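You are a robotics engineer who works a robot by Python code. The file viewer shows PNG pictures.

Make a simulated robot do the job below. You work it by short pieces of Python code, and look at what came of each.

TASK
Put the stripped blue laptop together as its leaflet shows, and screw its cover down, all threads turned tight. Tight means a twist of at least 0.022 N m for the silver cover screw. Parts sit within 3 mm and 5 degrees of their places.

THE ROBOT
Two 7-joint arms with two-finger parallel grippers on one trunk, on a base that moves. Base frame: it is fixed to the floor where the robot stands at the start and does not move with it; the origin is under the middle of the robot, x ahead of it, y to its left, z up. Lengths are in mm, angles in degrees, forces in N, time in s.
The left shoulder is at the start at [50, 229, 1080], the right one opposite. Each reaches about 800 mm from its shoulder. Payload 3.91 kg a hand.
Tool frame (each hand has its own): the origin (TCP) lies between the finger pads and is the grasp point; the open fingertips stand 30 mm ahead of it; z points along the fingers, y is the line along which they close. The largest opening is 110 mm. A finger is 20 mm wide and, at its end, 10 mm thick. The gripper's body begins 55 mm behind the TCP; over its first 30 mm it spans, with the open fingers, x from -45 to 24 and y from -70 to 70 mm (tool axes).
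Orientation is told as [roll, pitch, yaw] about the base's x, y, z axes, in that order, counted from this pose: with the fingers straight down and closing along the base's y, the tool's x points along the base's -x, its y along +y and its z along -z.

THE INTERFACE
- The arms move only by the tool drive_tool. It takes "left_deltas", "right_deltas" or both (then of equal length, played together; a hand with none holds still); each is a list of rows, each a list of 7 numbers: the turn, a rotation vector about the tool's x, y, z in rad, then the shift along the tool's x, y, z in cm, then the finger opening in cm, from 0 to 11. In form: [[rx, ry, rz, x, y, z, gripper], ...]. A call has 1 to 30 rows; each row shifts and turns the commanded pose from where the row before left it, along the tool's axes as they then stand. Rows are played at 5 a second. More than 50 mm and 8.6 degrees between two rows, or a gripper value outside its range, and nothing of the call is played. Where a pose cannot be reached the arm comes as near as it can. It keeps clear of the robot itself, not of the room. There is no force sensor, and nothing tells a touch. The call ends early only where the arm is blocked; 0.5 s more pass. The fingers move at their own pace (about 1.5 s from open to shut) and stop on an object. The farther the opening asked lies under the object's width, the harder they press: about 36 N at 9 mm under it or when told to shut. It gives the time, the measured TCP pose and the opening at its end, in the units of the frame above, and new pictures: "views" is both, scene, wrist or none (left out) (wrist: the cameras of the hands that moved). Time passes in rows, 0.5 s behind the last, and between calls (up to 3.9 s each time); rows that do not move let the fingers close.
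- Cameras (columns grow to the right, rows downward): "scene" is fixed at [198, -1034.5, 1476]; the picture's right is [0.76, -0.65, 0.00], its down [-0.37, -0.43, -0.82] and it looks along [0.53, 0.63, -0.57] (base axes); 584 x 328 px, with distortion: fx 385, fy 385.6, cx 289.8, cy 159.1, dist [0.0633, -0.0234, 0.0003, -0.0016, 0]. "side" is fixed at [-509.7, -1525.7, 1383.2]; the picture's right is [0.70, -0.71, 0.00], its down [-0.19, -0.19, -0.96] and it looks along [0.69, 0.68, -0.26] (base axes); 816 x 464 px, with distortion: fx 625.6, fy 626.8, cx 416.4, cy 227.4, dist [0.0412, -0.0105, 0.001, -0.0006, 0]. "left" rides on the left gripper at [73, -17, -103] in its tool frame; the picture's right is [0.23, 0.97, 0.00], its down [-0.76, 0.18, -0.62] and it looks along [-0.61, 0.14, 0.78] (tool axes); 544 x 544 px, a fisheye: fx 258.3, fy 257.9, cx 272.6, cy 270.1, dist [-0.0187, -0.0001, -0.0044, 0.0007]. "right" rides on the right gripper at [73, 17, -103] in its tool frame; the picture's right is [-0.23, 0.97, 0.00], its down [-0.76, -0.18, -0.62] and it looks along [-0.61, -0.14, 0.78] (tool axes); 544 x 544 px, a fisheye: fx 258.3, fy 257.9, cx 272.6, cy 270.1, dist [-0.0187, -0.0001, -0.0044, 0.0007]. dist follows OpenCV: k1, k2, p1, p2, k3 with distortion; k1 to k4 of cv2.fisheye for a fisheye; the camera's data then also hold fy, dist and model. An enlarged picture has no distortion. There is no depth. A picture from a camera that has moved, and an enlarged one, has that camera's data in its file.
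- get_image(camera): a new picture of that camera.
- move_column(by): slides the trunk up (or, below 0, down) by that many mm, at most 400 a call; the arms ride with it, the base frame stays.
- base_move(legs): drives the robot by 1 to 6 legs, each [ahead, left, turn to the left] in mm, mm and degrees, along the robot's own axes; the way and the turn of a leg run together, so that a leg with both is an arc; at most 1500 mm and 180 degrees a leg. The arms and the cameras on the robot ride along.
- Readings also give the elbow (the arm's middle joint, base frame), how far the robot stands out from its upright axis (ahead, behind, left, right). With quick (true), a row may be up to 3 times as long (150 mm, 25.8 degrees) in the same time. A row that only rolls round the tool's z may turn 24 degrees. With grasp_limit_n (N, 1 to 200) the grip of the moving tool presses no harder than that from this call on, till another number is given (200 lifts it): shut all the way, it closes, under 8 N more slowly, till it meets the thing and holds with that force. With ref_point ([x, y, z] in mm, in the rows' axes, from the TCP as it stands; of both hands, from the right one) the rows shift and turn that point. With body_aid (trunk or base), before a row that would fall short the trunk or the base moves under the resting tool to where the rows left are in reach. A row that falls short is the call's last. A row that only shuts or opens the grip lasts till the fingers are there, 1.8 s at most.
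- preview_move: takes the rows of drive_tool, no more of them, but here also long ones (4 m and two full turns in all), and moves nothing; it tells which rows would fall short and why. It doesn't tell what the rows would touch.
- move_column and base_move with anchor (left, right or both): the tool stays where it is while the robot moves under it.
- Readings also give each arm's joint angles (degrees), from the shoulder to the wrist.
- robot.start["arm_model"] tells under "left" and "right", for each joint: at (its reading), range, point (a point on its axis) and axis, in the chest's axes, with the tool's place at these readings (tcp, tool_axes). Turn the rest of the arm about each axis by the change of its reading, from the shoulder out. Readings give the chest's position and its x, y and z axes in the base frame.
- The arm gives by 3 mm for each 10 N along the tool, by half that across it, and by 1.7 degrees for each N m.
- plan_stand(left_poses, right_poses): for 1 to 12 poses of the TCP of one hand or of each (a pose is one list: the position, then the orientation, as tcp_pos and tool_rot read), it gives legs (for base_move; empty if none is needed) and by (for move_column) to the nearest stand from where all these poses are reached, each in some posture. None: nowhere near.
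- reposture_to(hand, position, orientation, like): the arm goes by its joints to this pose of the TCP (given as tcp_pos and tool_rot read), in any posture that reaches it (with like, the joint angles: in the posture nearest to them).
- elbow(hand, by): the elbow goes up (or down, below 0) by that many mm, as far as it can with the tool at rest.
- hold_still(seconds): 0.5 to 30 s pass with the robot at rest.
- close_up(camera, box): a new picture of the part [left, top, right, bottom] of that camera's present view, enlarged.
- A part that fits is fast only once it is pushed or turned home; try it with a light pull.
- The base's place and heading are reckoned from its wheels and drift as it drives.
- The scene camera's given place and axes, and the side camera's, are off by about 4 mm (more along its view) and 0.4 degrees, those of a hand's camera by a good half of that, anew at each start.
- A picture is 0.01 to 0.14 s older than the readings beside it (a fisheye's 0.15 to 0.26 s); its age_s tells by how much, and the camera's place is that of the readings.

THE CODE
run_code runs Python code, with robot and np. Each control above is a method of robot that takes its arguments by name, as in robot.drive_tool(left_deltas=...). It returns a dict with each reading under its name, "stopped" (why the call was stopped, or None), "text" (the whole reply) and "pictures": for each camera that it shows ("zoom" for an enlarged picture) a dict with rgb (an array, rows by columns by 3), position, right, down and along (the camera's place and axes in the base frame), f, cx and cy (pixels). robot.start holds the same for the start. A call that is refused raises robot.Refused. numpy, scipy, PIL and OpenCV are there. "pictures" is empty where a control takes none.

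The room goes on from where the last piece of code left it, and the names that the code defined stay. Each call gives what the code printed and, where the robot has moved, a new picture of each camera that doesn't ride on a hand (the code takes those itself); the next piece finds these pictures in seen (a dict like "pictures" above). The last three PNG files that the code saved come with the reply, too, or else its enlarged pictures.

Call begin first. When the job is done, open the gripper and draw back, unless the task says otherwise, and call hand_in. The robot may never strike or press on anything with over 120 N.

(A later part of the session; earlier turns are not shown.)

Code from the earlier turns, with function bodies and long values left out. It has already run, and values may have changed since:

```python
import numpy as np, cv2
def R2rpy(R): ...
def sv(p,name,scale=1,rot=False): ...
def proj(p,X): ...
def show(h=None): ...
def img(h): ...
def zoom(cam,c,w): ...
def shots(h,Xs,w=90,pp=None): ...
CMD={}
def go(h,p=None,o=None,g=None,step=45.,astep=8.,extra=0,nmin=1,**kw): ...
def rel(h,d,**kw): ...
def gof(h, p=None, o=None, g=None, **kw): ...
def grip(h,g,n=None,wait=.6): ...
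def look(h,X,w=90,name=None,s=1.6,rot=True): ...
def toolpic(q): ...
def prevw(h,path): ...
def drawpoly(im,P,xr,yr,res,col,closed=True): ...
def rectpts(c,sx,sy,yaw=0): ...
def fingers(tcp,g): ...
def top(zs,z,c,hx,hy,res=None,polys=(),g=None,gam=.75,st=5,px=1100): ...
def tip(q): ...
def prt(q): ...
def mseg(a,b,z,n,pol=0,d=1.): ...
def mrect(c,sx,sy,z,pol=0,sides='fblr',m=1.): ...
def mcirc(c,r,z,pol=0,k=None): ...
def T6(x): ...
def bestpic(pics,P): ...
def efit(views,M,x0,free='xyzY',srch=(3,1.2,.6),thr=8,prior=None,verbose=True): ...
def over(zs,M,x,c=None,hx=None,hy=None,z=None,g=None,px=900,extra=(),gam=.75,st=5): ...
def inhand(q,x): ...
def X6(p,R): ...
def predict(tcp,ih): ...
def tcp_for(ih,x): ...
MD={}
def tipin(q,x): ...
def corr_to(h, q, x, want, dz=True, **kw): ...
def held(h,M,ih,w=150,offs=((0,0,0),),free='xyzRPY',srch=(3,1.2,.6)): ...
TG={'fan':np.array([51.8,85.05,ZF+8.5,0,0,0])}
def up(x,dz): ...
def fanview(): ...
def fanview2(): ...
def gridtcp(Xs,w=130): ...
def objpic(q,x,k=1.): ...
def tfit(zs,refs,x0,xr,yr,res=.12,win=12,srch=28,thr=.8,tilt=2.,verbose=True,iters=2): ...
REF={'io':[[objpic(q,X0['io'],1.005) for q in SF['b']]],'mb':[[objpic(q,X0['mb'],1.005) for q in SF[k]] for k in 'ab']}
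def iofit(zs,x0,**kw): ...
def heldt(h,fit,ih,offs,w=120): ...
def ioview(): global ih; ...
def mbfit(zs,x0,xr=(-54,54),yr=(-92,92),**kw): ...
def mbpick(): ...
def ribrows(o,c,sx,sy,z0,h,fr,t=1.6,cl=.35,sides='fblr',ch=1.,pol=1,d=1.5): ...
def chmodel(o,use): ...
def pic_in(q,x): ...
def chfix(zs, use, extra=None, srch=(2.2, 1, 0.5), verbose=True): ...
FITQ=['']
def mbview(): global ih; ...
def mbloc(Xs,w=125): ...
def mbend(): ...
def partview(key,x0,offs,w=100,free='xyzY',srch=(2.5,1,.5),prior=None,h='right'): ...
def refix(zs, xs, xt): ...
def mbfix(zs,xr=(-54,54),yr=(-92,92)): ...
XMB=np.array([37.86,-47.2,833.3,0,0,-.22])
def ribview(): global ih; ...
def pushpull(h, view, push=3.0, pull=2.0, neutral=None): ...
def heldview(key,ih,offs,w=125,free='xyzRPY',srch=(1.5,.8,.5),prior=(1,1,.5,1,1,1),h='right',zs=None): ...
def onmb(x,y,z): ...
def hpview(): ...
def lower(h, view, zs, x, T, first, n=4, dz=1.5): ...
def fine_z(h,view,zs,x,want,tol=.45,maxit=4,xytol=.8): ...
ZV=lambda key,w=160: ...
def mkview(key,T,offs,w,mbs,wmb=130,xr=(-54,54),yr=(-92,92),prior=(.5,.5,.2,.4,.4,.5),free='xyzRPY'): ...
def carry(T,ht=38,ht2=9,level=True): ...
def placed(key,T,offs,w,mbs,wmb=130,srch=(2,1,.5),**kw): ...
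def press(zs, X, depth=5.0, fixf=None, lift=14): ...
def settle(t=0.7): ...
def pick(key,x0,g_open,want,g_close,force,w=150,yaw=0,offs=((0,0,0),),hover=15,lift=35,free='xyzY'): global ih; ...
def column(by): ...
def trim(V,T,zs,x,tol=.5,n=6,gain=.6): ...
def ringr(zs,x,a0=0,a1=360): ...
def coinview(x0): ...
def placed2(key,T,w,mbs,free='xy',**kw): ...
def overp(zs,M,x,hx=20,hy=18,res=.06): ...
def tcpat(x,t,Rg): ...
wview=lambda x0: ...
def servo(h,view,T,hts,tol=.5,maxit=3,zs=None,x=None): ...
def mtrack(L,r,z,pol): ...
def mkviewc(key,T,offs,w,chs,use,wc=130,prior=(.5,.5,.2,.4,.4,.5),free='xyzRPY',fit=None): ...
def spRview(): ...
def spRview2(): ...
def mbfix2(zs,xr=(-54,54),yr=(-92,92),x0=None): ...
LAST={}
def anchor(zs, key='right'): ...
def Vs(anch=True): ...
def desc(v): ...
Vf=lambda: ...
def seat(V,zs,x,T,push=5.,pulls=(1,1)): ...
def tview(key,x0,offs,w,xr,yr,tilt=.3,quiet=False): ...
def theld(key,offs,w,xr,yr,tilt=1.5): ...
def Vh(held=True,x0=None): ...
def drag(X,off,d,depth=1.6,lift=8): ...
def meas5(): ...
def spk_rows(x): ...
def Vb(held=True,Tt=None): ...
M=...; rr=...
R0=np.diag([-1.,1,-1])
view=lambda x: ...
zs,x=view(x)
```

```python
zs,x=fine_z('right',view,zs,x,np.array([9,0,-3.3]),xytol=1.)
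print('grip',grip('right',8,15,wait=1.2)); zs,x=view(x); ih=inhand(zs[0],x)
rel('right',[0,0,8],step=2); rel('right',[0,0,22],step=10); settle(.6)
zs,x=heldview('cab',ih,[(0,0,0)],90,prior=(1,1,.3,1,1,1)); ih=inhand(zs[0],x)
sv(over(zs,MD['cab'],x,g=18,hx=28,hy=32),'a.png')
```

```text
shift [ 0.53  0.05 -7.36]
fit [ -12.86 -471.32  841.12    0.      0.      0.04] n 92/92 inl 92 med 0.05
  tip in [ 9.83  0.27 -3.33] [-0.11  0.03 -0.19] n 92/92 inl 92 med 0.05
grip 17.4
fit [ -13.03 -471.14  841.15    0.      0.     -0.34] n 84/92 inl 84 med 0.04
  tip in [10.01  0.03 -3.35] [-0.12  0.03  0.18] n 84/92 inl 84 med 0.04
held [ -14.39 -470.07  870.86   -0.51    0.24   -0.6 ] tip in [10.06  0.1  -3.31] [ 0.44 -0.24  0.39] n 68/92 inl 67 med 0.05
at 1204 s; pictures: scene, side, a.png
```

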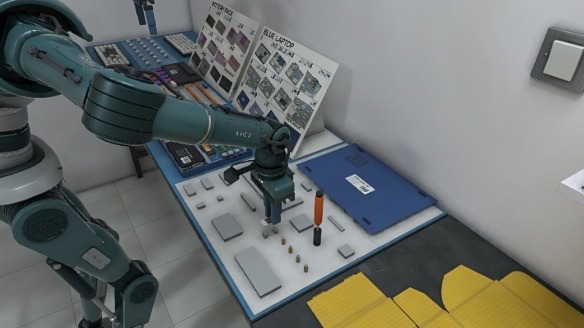

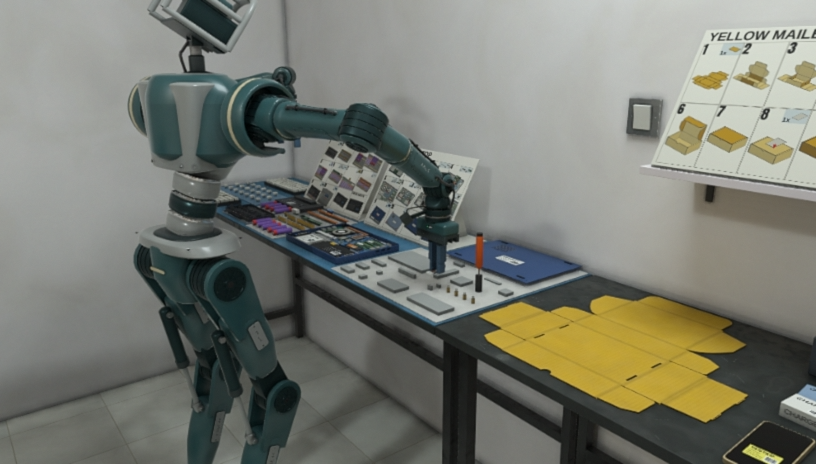

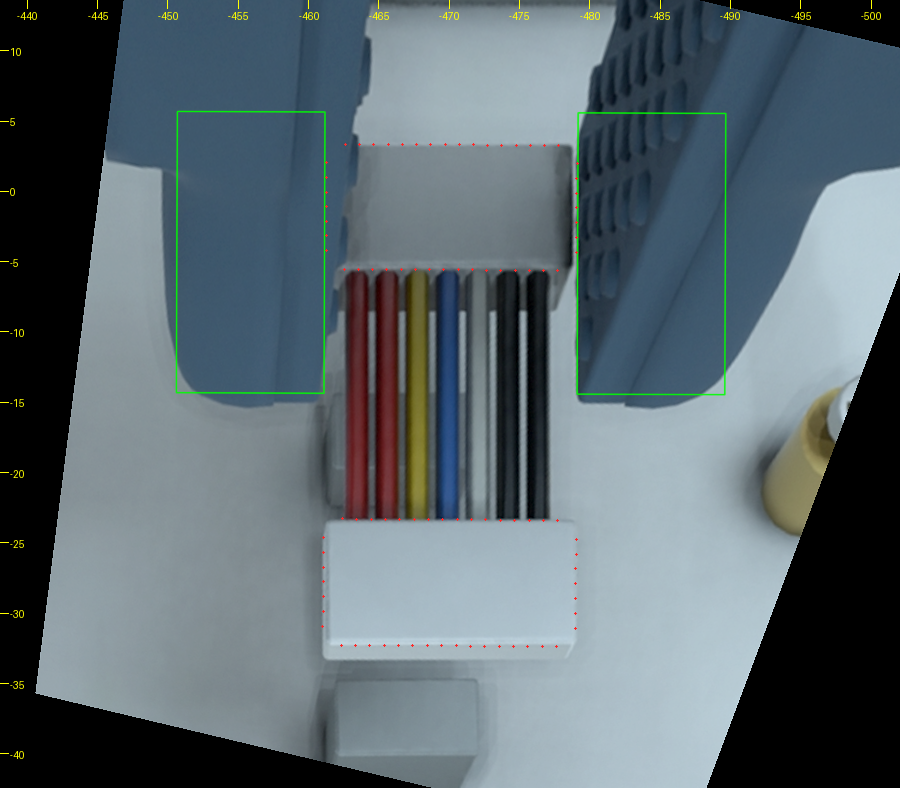

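```python
MD['cab']=np.vstack([mrect((13.62,0),8.95,17.85,0,-1,'fb',3),mrect((-13.62,0),8.95,17.85,1,-1,'fblr',.8)])
ih=(ih[0],R0.copy())
TG['cab']=np.r_[np.array(onmb(-45.05-13.62,34.95,6.0))[:3],0,0,-.22]; T=TG['cab']; print(T)
carry(T,32,10)
def Vc(anch=False):
    pp=img('right'); p,R=T6(predict(pp['tcp'],ih))
    zs=shots('right',[p],90,pp)+shots('right',[[0,18,833],[20,-35,833]],120,pp); raw=zs[0]['tcp'][0].copy()
    if anch: zs=anchor(zs)
    zs=mbfix2(zs,(-54,20),(-10,92)); x=efit(zs[:1],MD['cab'],predict(zs[0]['tcp'],ih),'xyzRPY',(1.2,.6),prior=(.5,.5,.1,.1,.3,.2),verbose=False)
    LAST['right']=zs[0]['tcp'][0].copy()
    print('cmd %.1f raw %.1f'%(CMD['right'][0][2],raw[2]),'err',np.round(x-T,2),'tip in',np.round(tipin(zs[0],x),2),FITQ[0]); return zs,x
zs,x=Vc()
sv(over(zs,MD['cab'],x,c=(-15,-12),g=18,hx=35,hy=45,z=834),'a.png')
```

```text
[-20.675 -12.025 839.3     0.      0.     -0.22 ]
right [-11.  -11.6 875.3] [-0.1  0.  -0.2] open 17.4 J [ 63  29 -90  99  65 -82  86] elb z 1117 t 1210.9
cmd 876.0 raw 876.1 err [ 0.77  0.82  9.41 -0.66  0.13  0.07] tip in [10.05 -0.06 -3.33] n 68/68 inl 68 med 0.05
at 1211 s; pictures: scene, side, a.png
```

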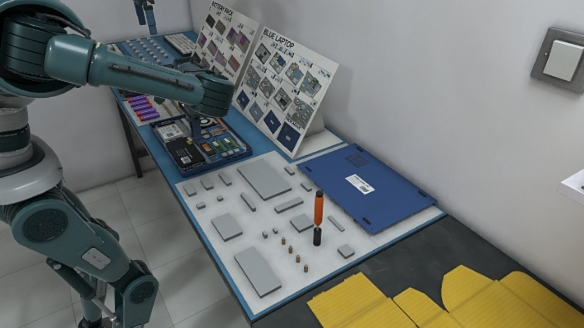

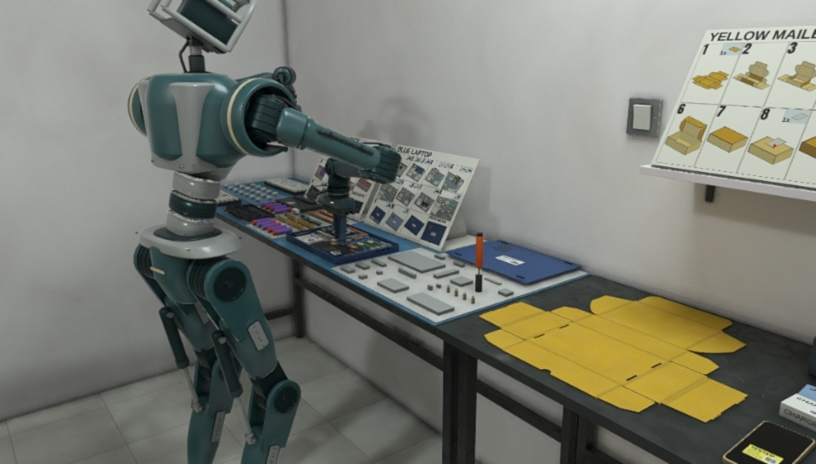

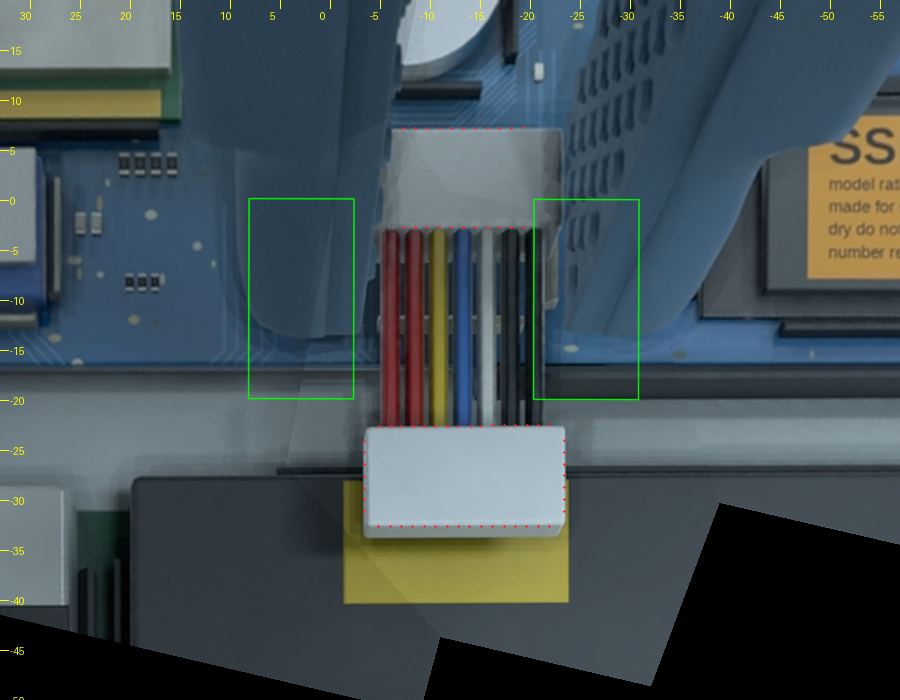

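```python
zs,x=servo('right',Vc,T,[3.6],tol=.4,maxit=3,zs=zs,x=x)
zs,x=trim(Vc,T,zs,x,tol=.42,n=5,gain=.55)
zs,x,nz=seat(lambda:Vc(True),zs,x,T,push=5.)
sv(over(zs,MD['cab'],x,c=(-15,-12),g=18,hx=35,hy=45,z=836),'a.png')
```

```text
cmd 870.1 raw 870.3 err [-0.07 -0.23  4.14 -0.06  0.12  0.02] tip in [10.05 -0.06 -3.33] n 68/68 inl 68 med 0.05
cmd 865.2 raw 869.3 err [-0.12  0.35  2.81 -0.43 -0.16  0.09] tip in [10.31 -0.14 -3.38] n 68/68 inl 46 med 0.08
NOT IN
at 1214 s; pictures: scene, side, a.png
```

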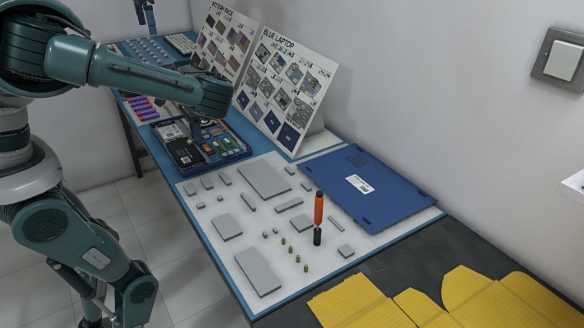

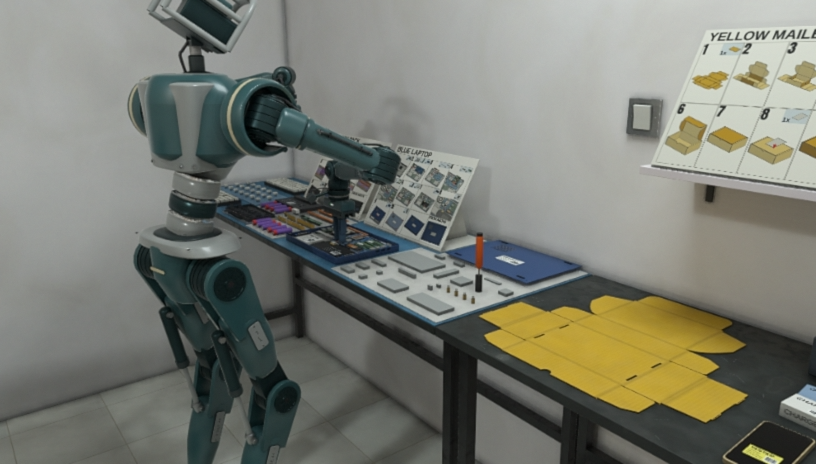

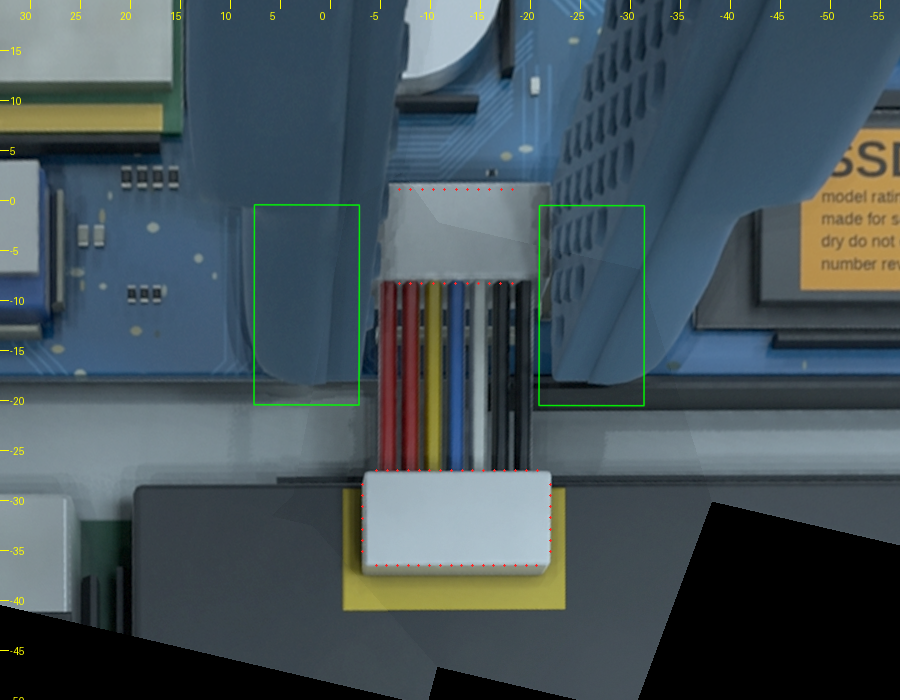

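```python
z_=look('right',[-10,-12,836],45,'b',1.6)
rel('right',[0,0,12],step=2); settle(.6)
zs,x=heldview('cab',ih,[(0,0,0)],70,prior=(1,1,.3,.3,6,.3))
z_=look('right',[-12,-12,838],60,'a',1.6)
```

```text
held [-20.36 -11.07 849.15  -0.1   -2.51  -0.14] tip in [ 9.96 -0.11 -3.81] [ 0.02  2.55 -0.01] n 68/68 inl 68 med 0.05
at 1216 s; pictures: scene, side, b.png, a.png
```

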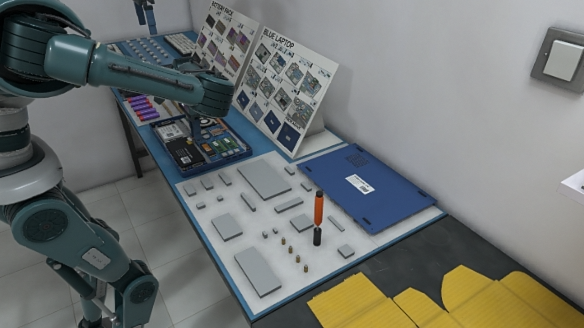

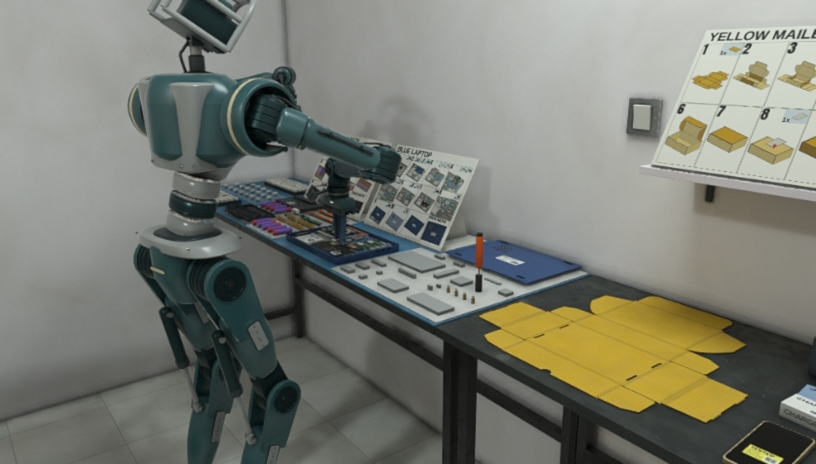

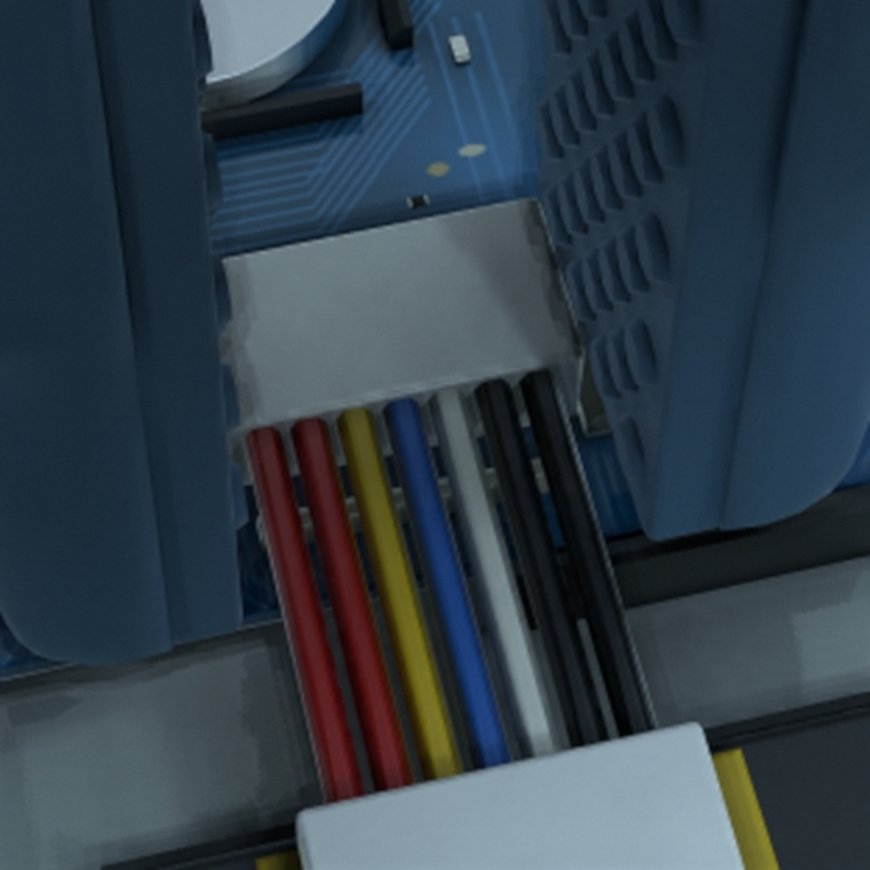

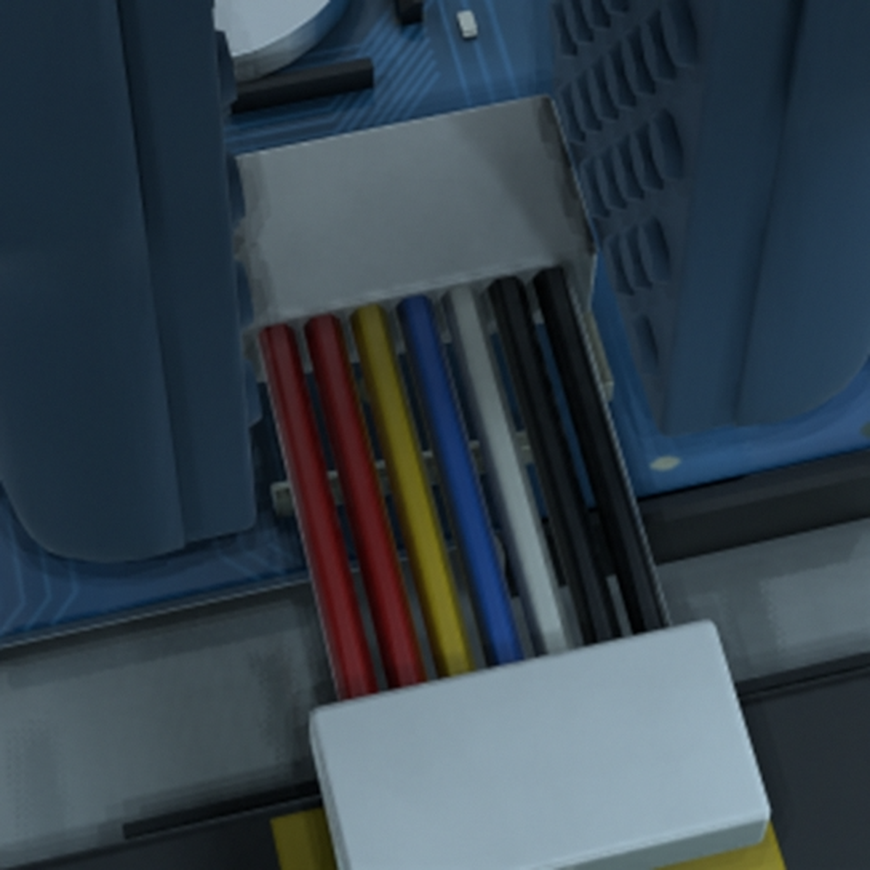

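```python
MD['cab']=np.vstack([mrect((13.78,0),9.05,18.05,0,-1,'fb',3),mrect((-13.78,0),9.05,18.05,1,-1,'fblr',.8)])
pp=img('right'); x0=predict(pp['tcp'],ih); x0[[0,2,4]]+=[.6,-1.2,-2.5]
zs=shots('right',[x0[:3]],70,pp); x=efit(zs,MD['cab'],x0,'xyzPY',(1.5,.8,.5),prior=(2,2,4,.3,6,.3)); print(np.round(tipin(zs[0],x),2)); ih=inhand(zs[0],x)
SOCK=np.array(onmb(-45.05,34.95,0))[:3]; T=np.r_[SOCK,0,0,-.22]
def Vc(anch=False):
    pp=img('right'); p,R=T6(predict(pp['tcp'],ih))
    zs=shots('right',[p],90,pp)+shots('right',[[0,18,833],[20,-35,833]],120,pp); raw=zs[0]['tcp'][0].copy()
    if anch: zs=anchor(zs)
    xm=tfit(zs,REF['mb'],XMB,(-54,20),(-10,92),res=.14,tilt=.02,iters=2,verbose=False,srch=24); zs=refix(zs,xm,XMB)
    x=efit(zs[:1],MD['cab'],predict(zs[0]['tcp'],ih),'xyzRPY',(1.2,.6),prior=(.5,.5,.15,.1,3,.2),verbose=False)
    LAST['right']=zs[0]['tcp'][0].copy(); p,R=T6(x); xb=np.r_[p+R@[13.78,0,-6],x[3:]]
    print('cmd %.1f raw %.1f'%(CMD['right'][0][2],raw[2]),'err',np.round(xb-T,2),'tip in',np.round(tipin(zs[0],x),2),FITQ[0]); LAST['x']=x; return zs,xb
zs,x=Vc()
zs,x=servo('right',Vc,T,[3.6],tol=.4,maxit=3,zs=zs,x=x)
zs,x=trim(Vc,T,zs,x,tol=.42,n=5,gain=.55)
sv(over(zs,MD['cab'],LAST['x'],c=(-15,-12),g=18,hx=35,hy=45,z=836),'a.png')
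```

```text
fit [-19.73 -11.22 847.85  -0.08  -2.28  -0.13] n 70/70 inl 70 med 0.06
[ 9.4   0.03 -2.46]
cmd 877.2 raw 875.8 err [ 1.2  -0.03  9.41 -0.08 -2.34  0.02] tip in [ 9.39  0.03 -2.47] n 70/70 inl 70 med 0.04
cmd 871.4 raw 870.7 err [ 0.09  0.17  4.34  0.   -2.34  0.07] tip in [ 9.4   0.03 -2.46] n 70/70 inl 70 med 0.05
at 1218 s; pictures: scene, side, a.png
```

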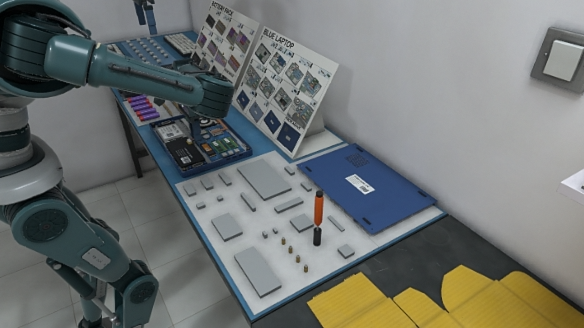

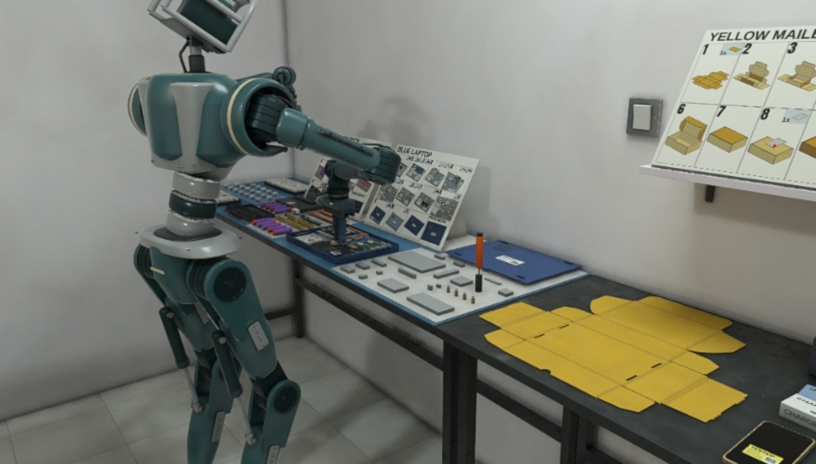

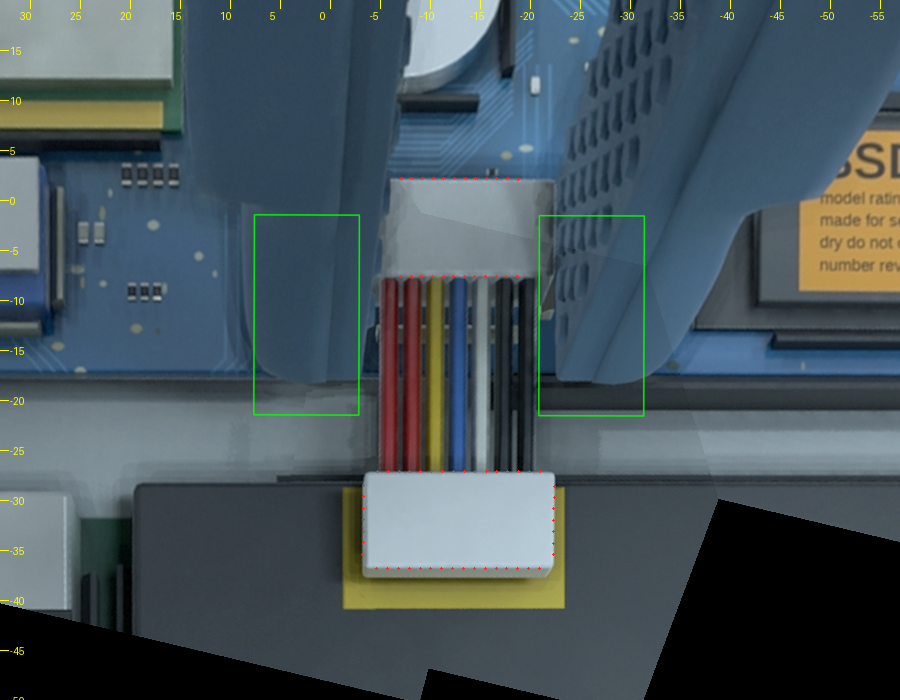

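```python
for i in range(3):
    rel('right',[-.4*(x-T)[0],-.4*(x-T)[1],-1.6],step=1); settle(.6); zs,x=Vc(i>0)
sv(over(zs,MD['cab'],LAST['x'],c=(-15,-12),g=18,hx=35,hy=45,z=836),'a.png')
```

```text
cmd 869.8 raw 868.3 err [ 0.1   0.01  2.16 -0.15 -2.32  0.01] tip in [ 9.39  0.03 -2.45] n 70/70 inl 70 med 0.05
cmd 868.2 raw 868.2 err [ 0.15 -0.01  1.67 -0.14 -1.89  0.05] tip in [ 9.35  0.06 -2.41] n 70/70 inl 70 med 0.05
cmd 866.6 raw 867.8 err [ 0.34  0.1   0.06  0.   -0.26  0.08] tip in [ 9.15  0.12 -2.13] n 70/70 inl 70 med 0.05
at 1221 s; pictures: scene, side, a.png
```

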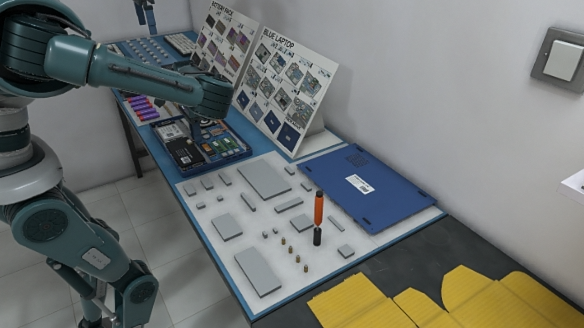

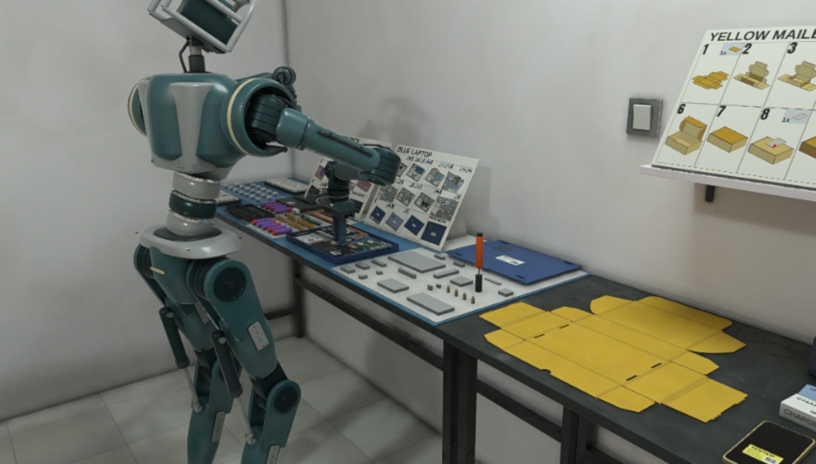

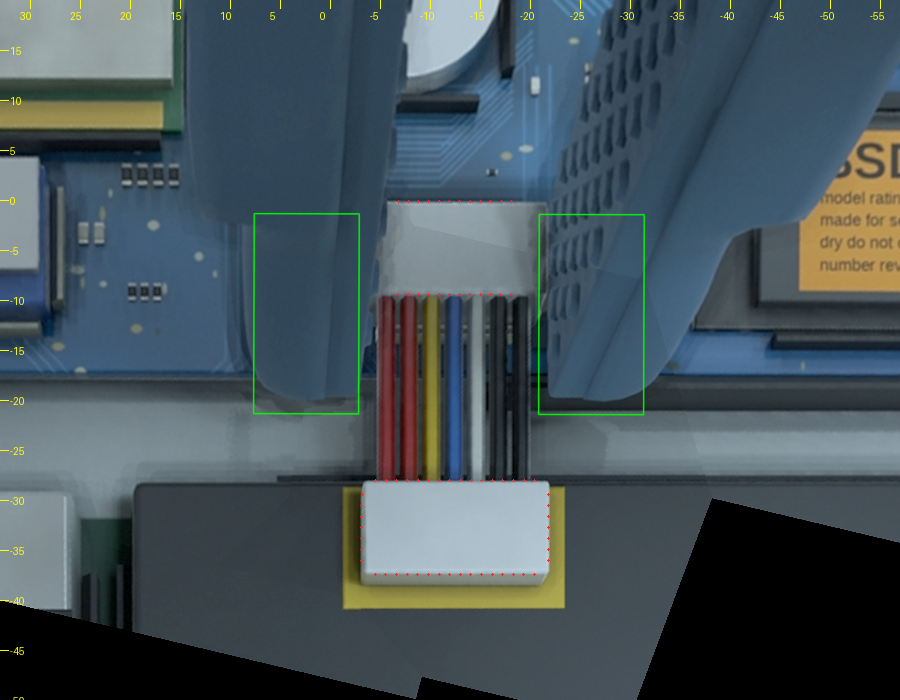

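```python
ih=inhand(zs[0],LAST['x']); nz=867.1
for z_ in (862.0,nz,nz+1,nz+2):
    go('right',np.r_[CMD['right'][0][:2],z_],step=1); settle(.8); zs,x=Vc(True); ih=inhand(zs[0],LAST['x'])
go('right',np.r_[CMD['right'][0][:2],nz-.8],step=1.5); settle(.5)
sv(over(zs,MD['cab'],LAST['x'],c=(-15,-12),g=18,hx=35,hy=45,z=836),'a.png')
```

```text
cmd 862.0 raw 866.8 err [ 0.73  0.08 -0.45 -0.08 -0.57  0.09] tip in [ 8.86  0.18 -2.18] n 70/70 inl 70 med 0.05
cmd 867.1 raw 866.8 err [ 0.6   0.1  -0.36 -0.02 -0.46  0.02] tip in [ 8.88  0.16 -2.19] n 70/70 inl 70 med 0.05
cmd 868.1 raw 868.0 err [ 0.61  0.04 -0.46 -0.01 -0.38  0.03] tip in [ 8.93  0.21 -2.18] n 70/70 inl 70 med 0.05
cmd 869.1 raw 866.5 err [ 0.53  0.02 -0.32 -0.09 -0.21  0.06] tip in [ 8.96  0.23 -2.19] n 70/70 inl 70 med 0.05
at 1229 s; pictures: scene, side, a.png
```

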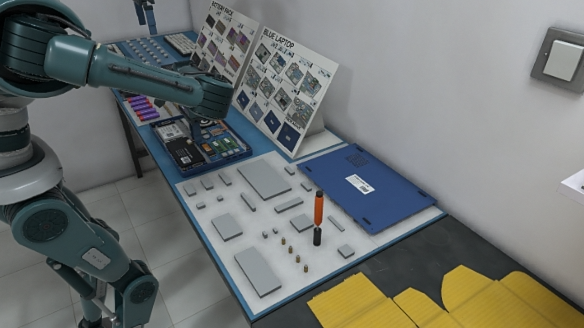

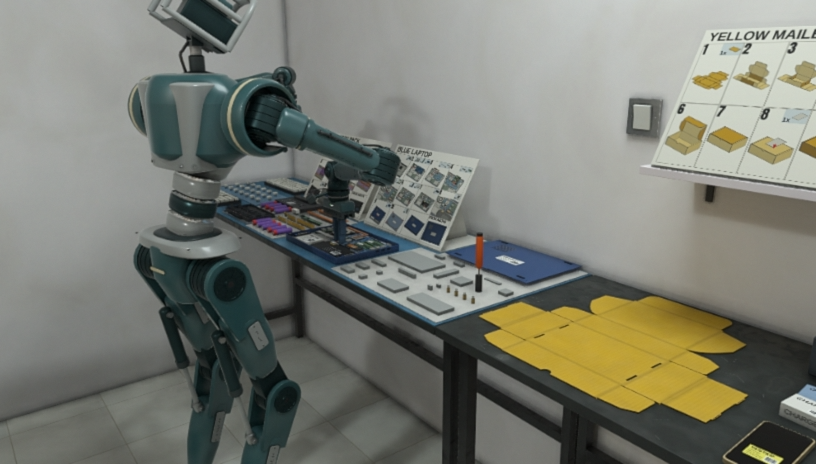

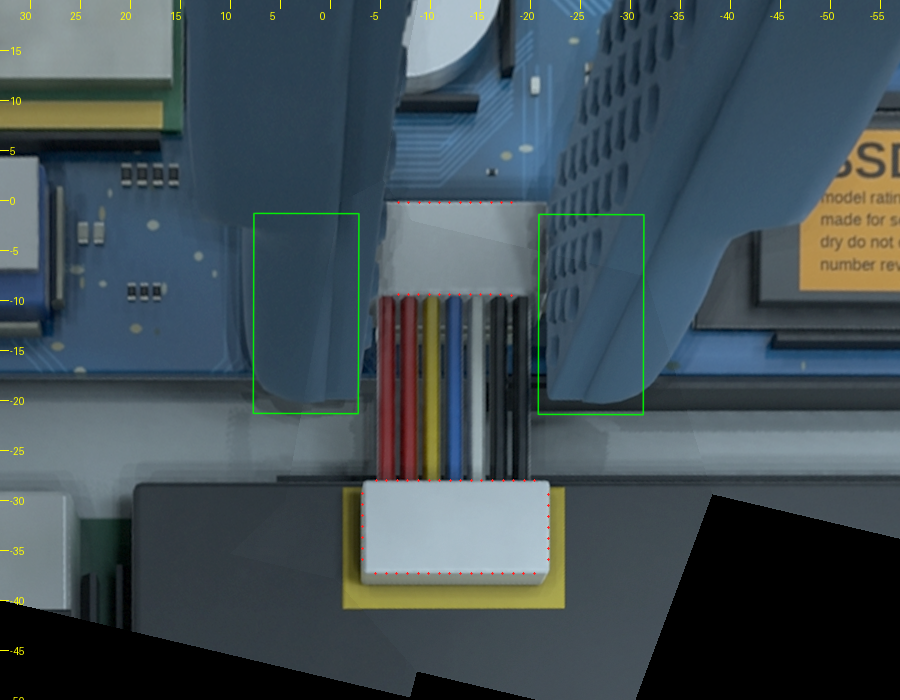

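```python
grip('right',26,wait=.6); rel('right',[0,0,10],step=3); rel('right',[0,0,30],step=15)
gof('right',[45,-15,985],g=110,step=30); settle(.8); show('right')
pp=img('right')
OV=shots('right',[[xx,yy,835] for xx in(-60,60) for yy in(-105,0,105)],130,pp); OV=mbfix2(OV)
sv(top(OV,838,(0,0),125,175,px=1500,st=10),'a.png')
```

```text
right [ 43.6 -16.2 984.6] [ 0.  -0.3 -0.1] open 109.9 J [ 74  30 -82  97  76 -92  79] elb z 1174 t 1237.4
at 1237 s; pictures: scene, side, a.png
```

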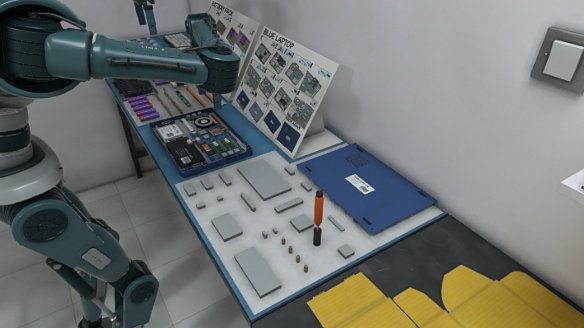

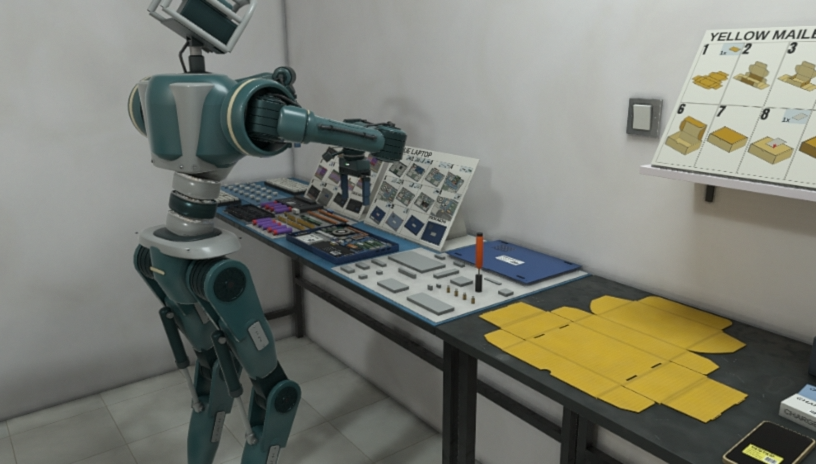

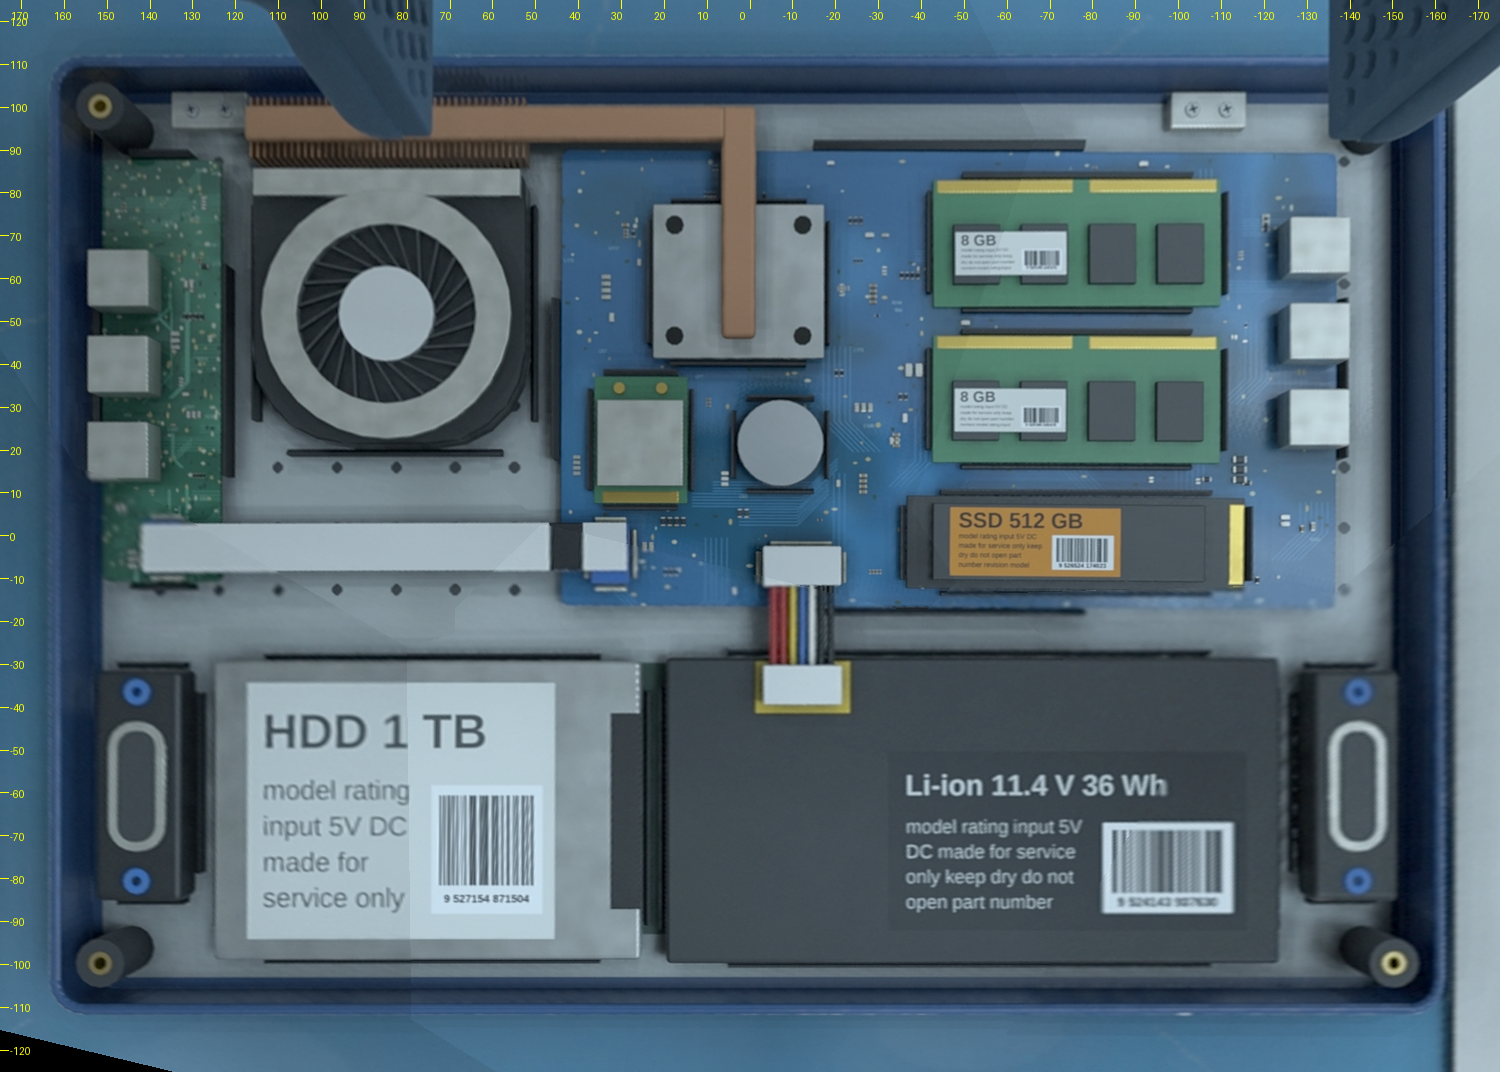

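```python
BS=[(98,148.8),(98,-147.2),(-98,148.8),(-98,-147.2)]
VW=[]
for P_,yaw in (([60,70,950],0),([60,-120,950],0),([-10,-10,975],90)):
    gof('right',P_,[0,0,yaw],step=30); settle(.5)
    pp=img('right'); z_=shots('right',[[*b,843] for b in BS],60,pp)+shots('right',[[20,0,833],[30,-110,833],[70,-20,833]],110,pp)
    z_=mbfix2(z_); VW.append(z_); print(z_[0]['position'])
sv(np.vstack([np.hstack([top([v[i]],843,BS[i],14,14,px=330) for i in range(4)]) for v in VW]),'a.png')
```

```text
[ -12.4     87.875 1054.552]
Traceback (most recent call last):
  File "code165", line 5, in <module>
    pp=img('right'); z_=shots('right',[[*b,843] for b in BS],60,pp)+shots('right',[[20,0,833],[30,-110,833],[70,-20,833]],110,pp)
                        ~~~~~^^^^^^^^^^^^^^^^^^^^^^^^^^^^^^^^^^^^^^
Refused: the op, or a key or number that it needs
at 1244 s; pictures: scene, side, 2878_zoom.png, 2884_zoom.png, 2885_zoom.png
```

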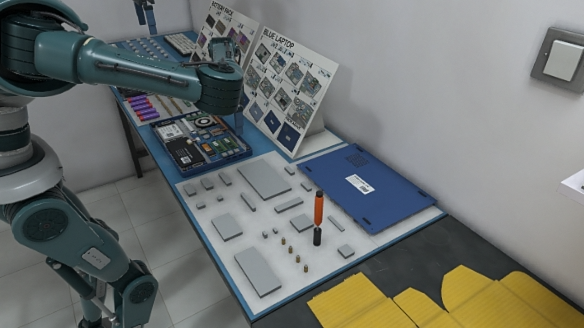

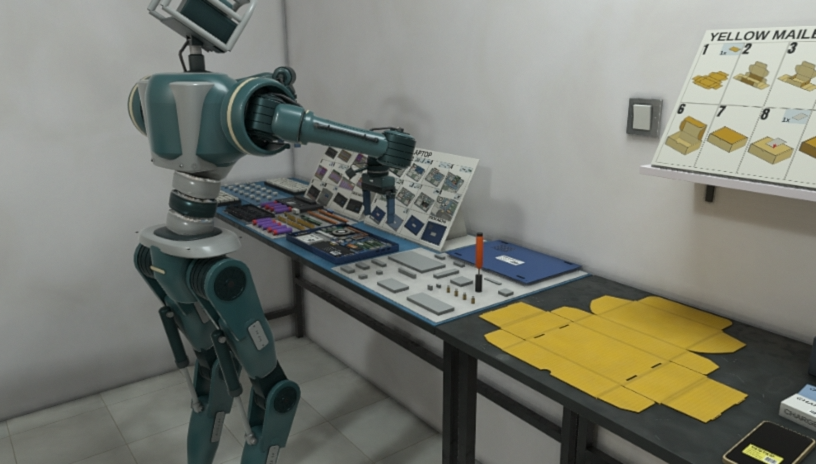

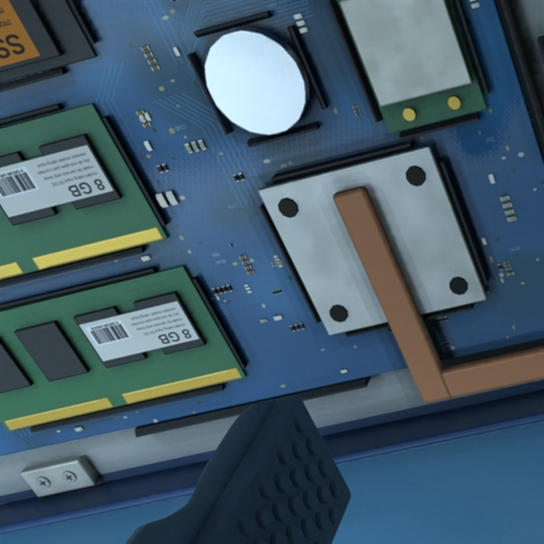

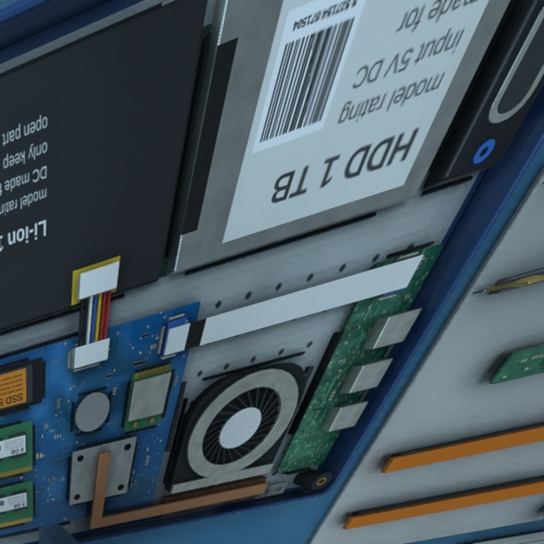

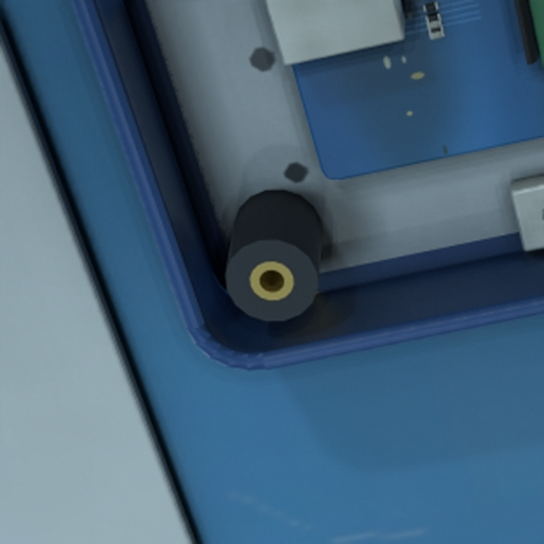

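```python
def sshots(h,Xs,w,pp):
    out=[]
    for X in Xs:
        uv=proj(pp,X)
        if not np.all(np.isfinite(uv)) or np.hypot(*(uv-272))>262-w*.5: out.append(None); continue
        try: out.append(zoom(h,uv,w))
        except robot.Refused: out.append(None)
    return out
VW=[[q for q in VW[0]]]
for P_,yaw in (([60,-120,950],0),([-10,-10,975],90)):
    gof('right',P_,[0,0,yaw],step=30); settle(.5)
    pp=img('right'); z_=sshots('right',[[*b,843] for b in BS],60,pp)+sshots('right',[[20,0,833],[30,-110,833],[70,-20,833]],110,pp)
    z_=mbfix2([q for q in z_ if q is not None]); VW.append(z_); print(z_[0]['position'],len(z_))
sv(np.vstack([np.hstack([top(v,843,BS[i],14,14,px=330) for i in range(4)]) for v in VW]),'a.png')
```

```text
[ -12.902 -102.176 1056.031] 4
[ -26.547  -81.975 1079.416] 5
at 1251 s; pictures: scene, side, a.png
```

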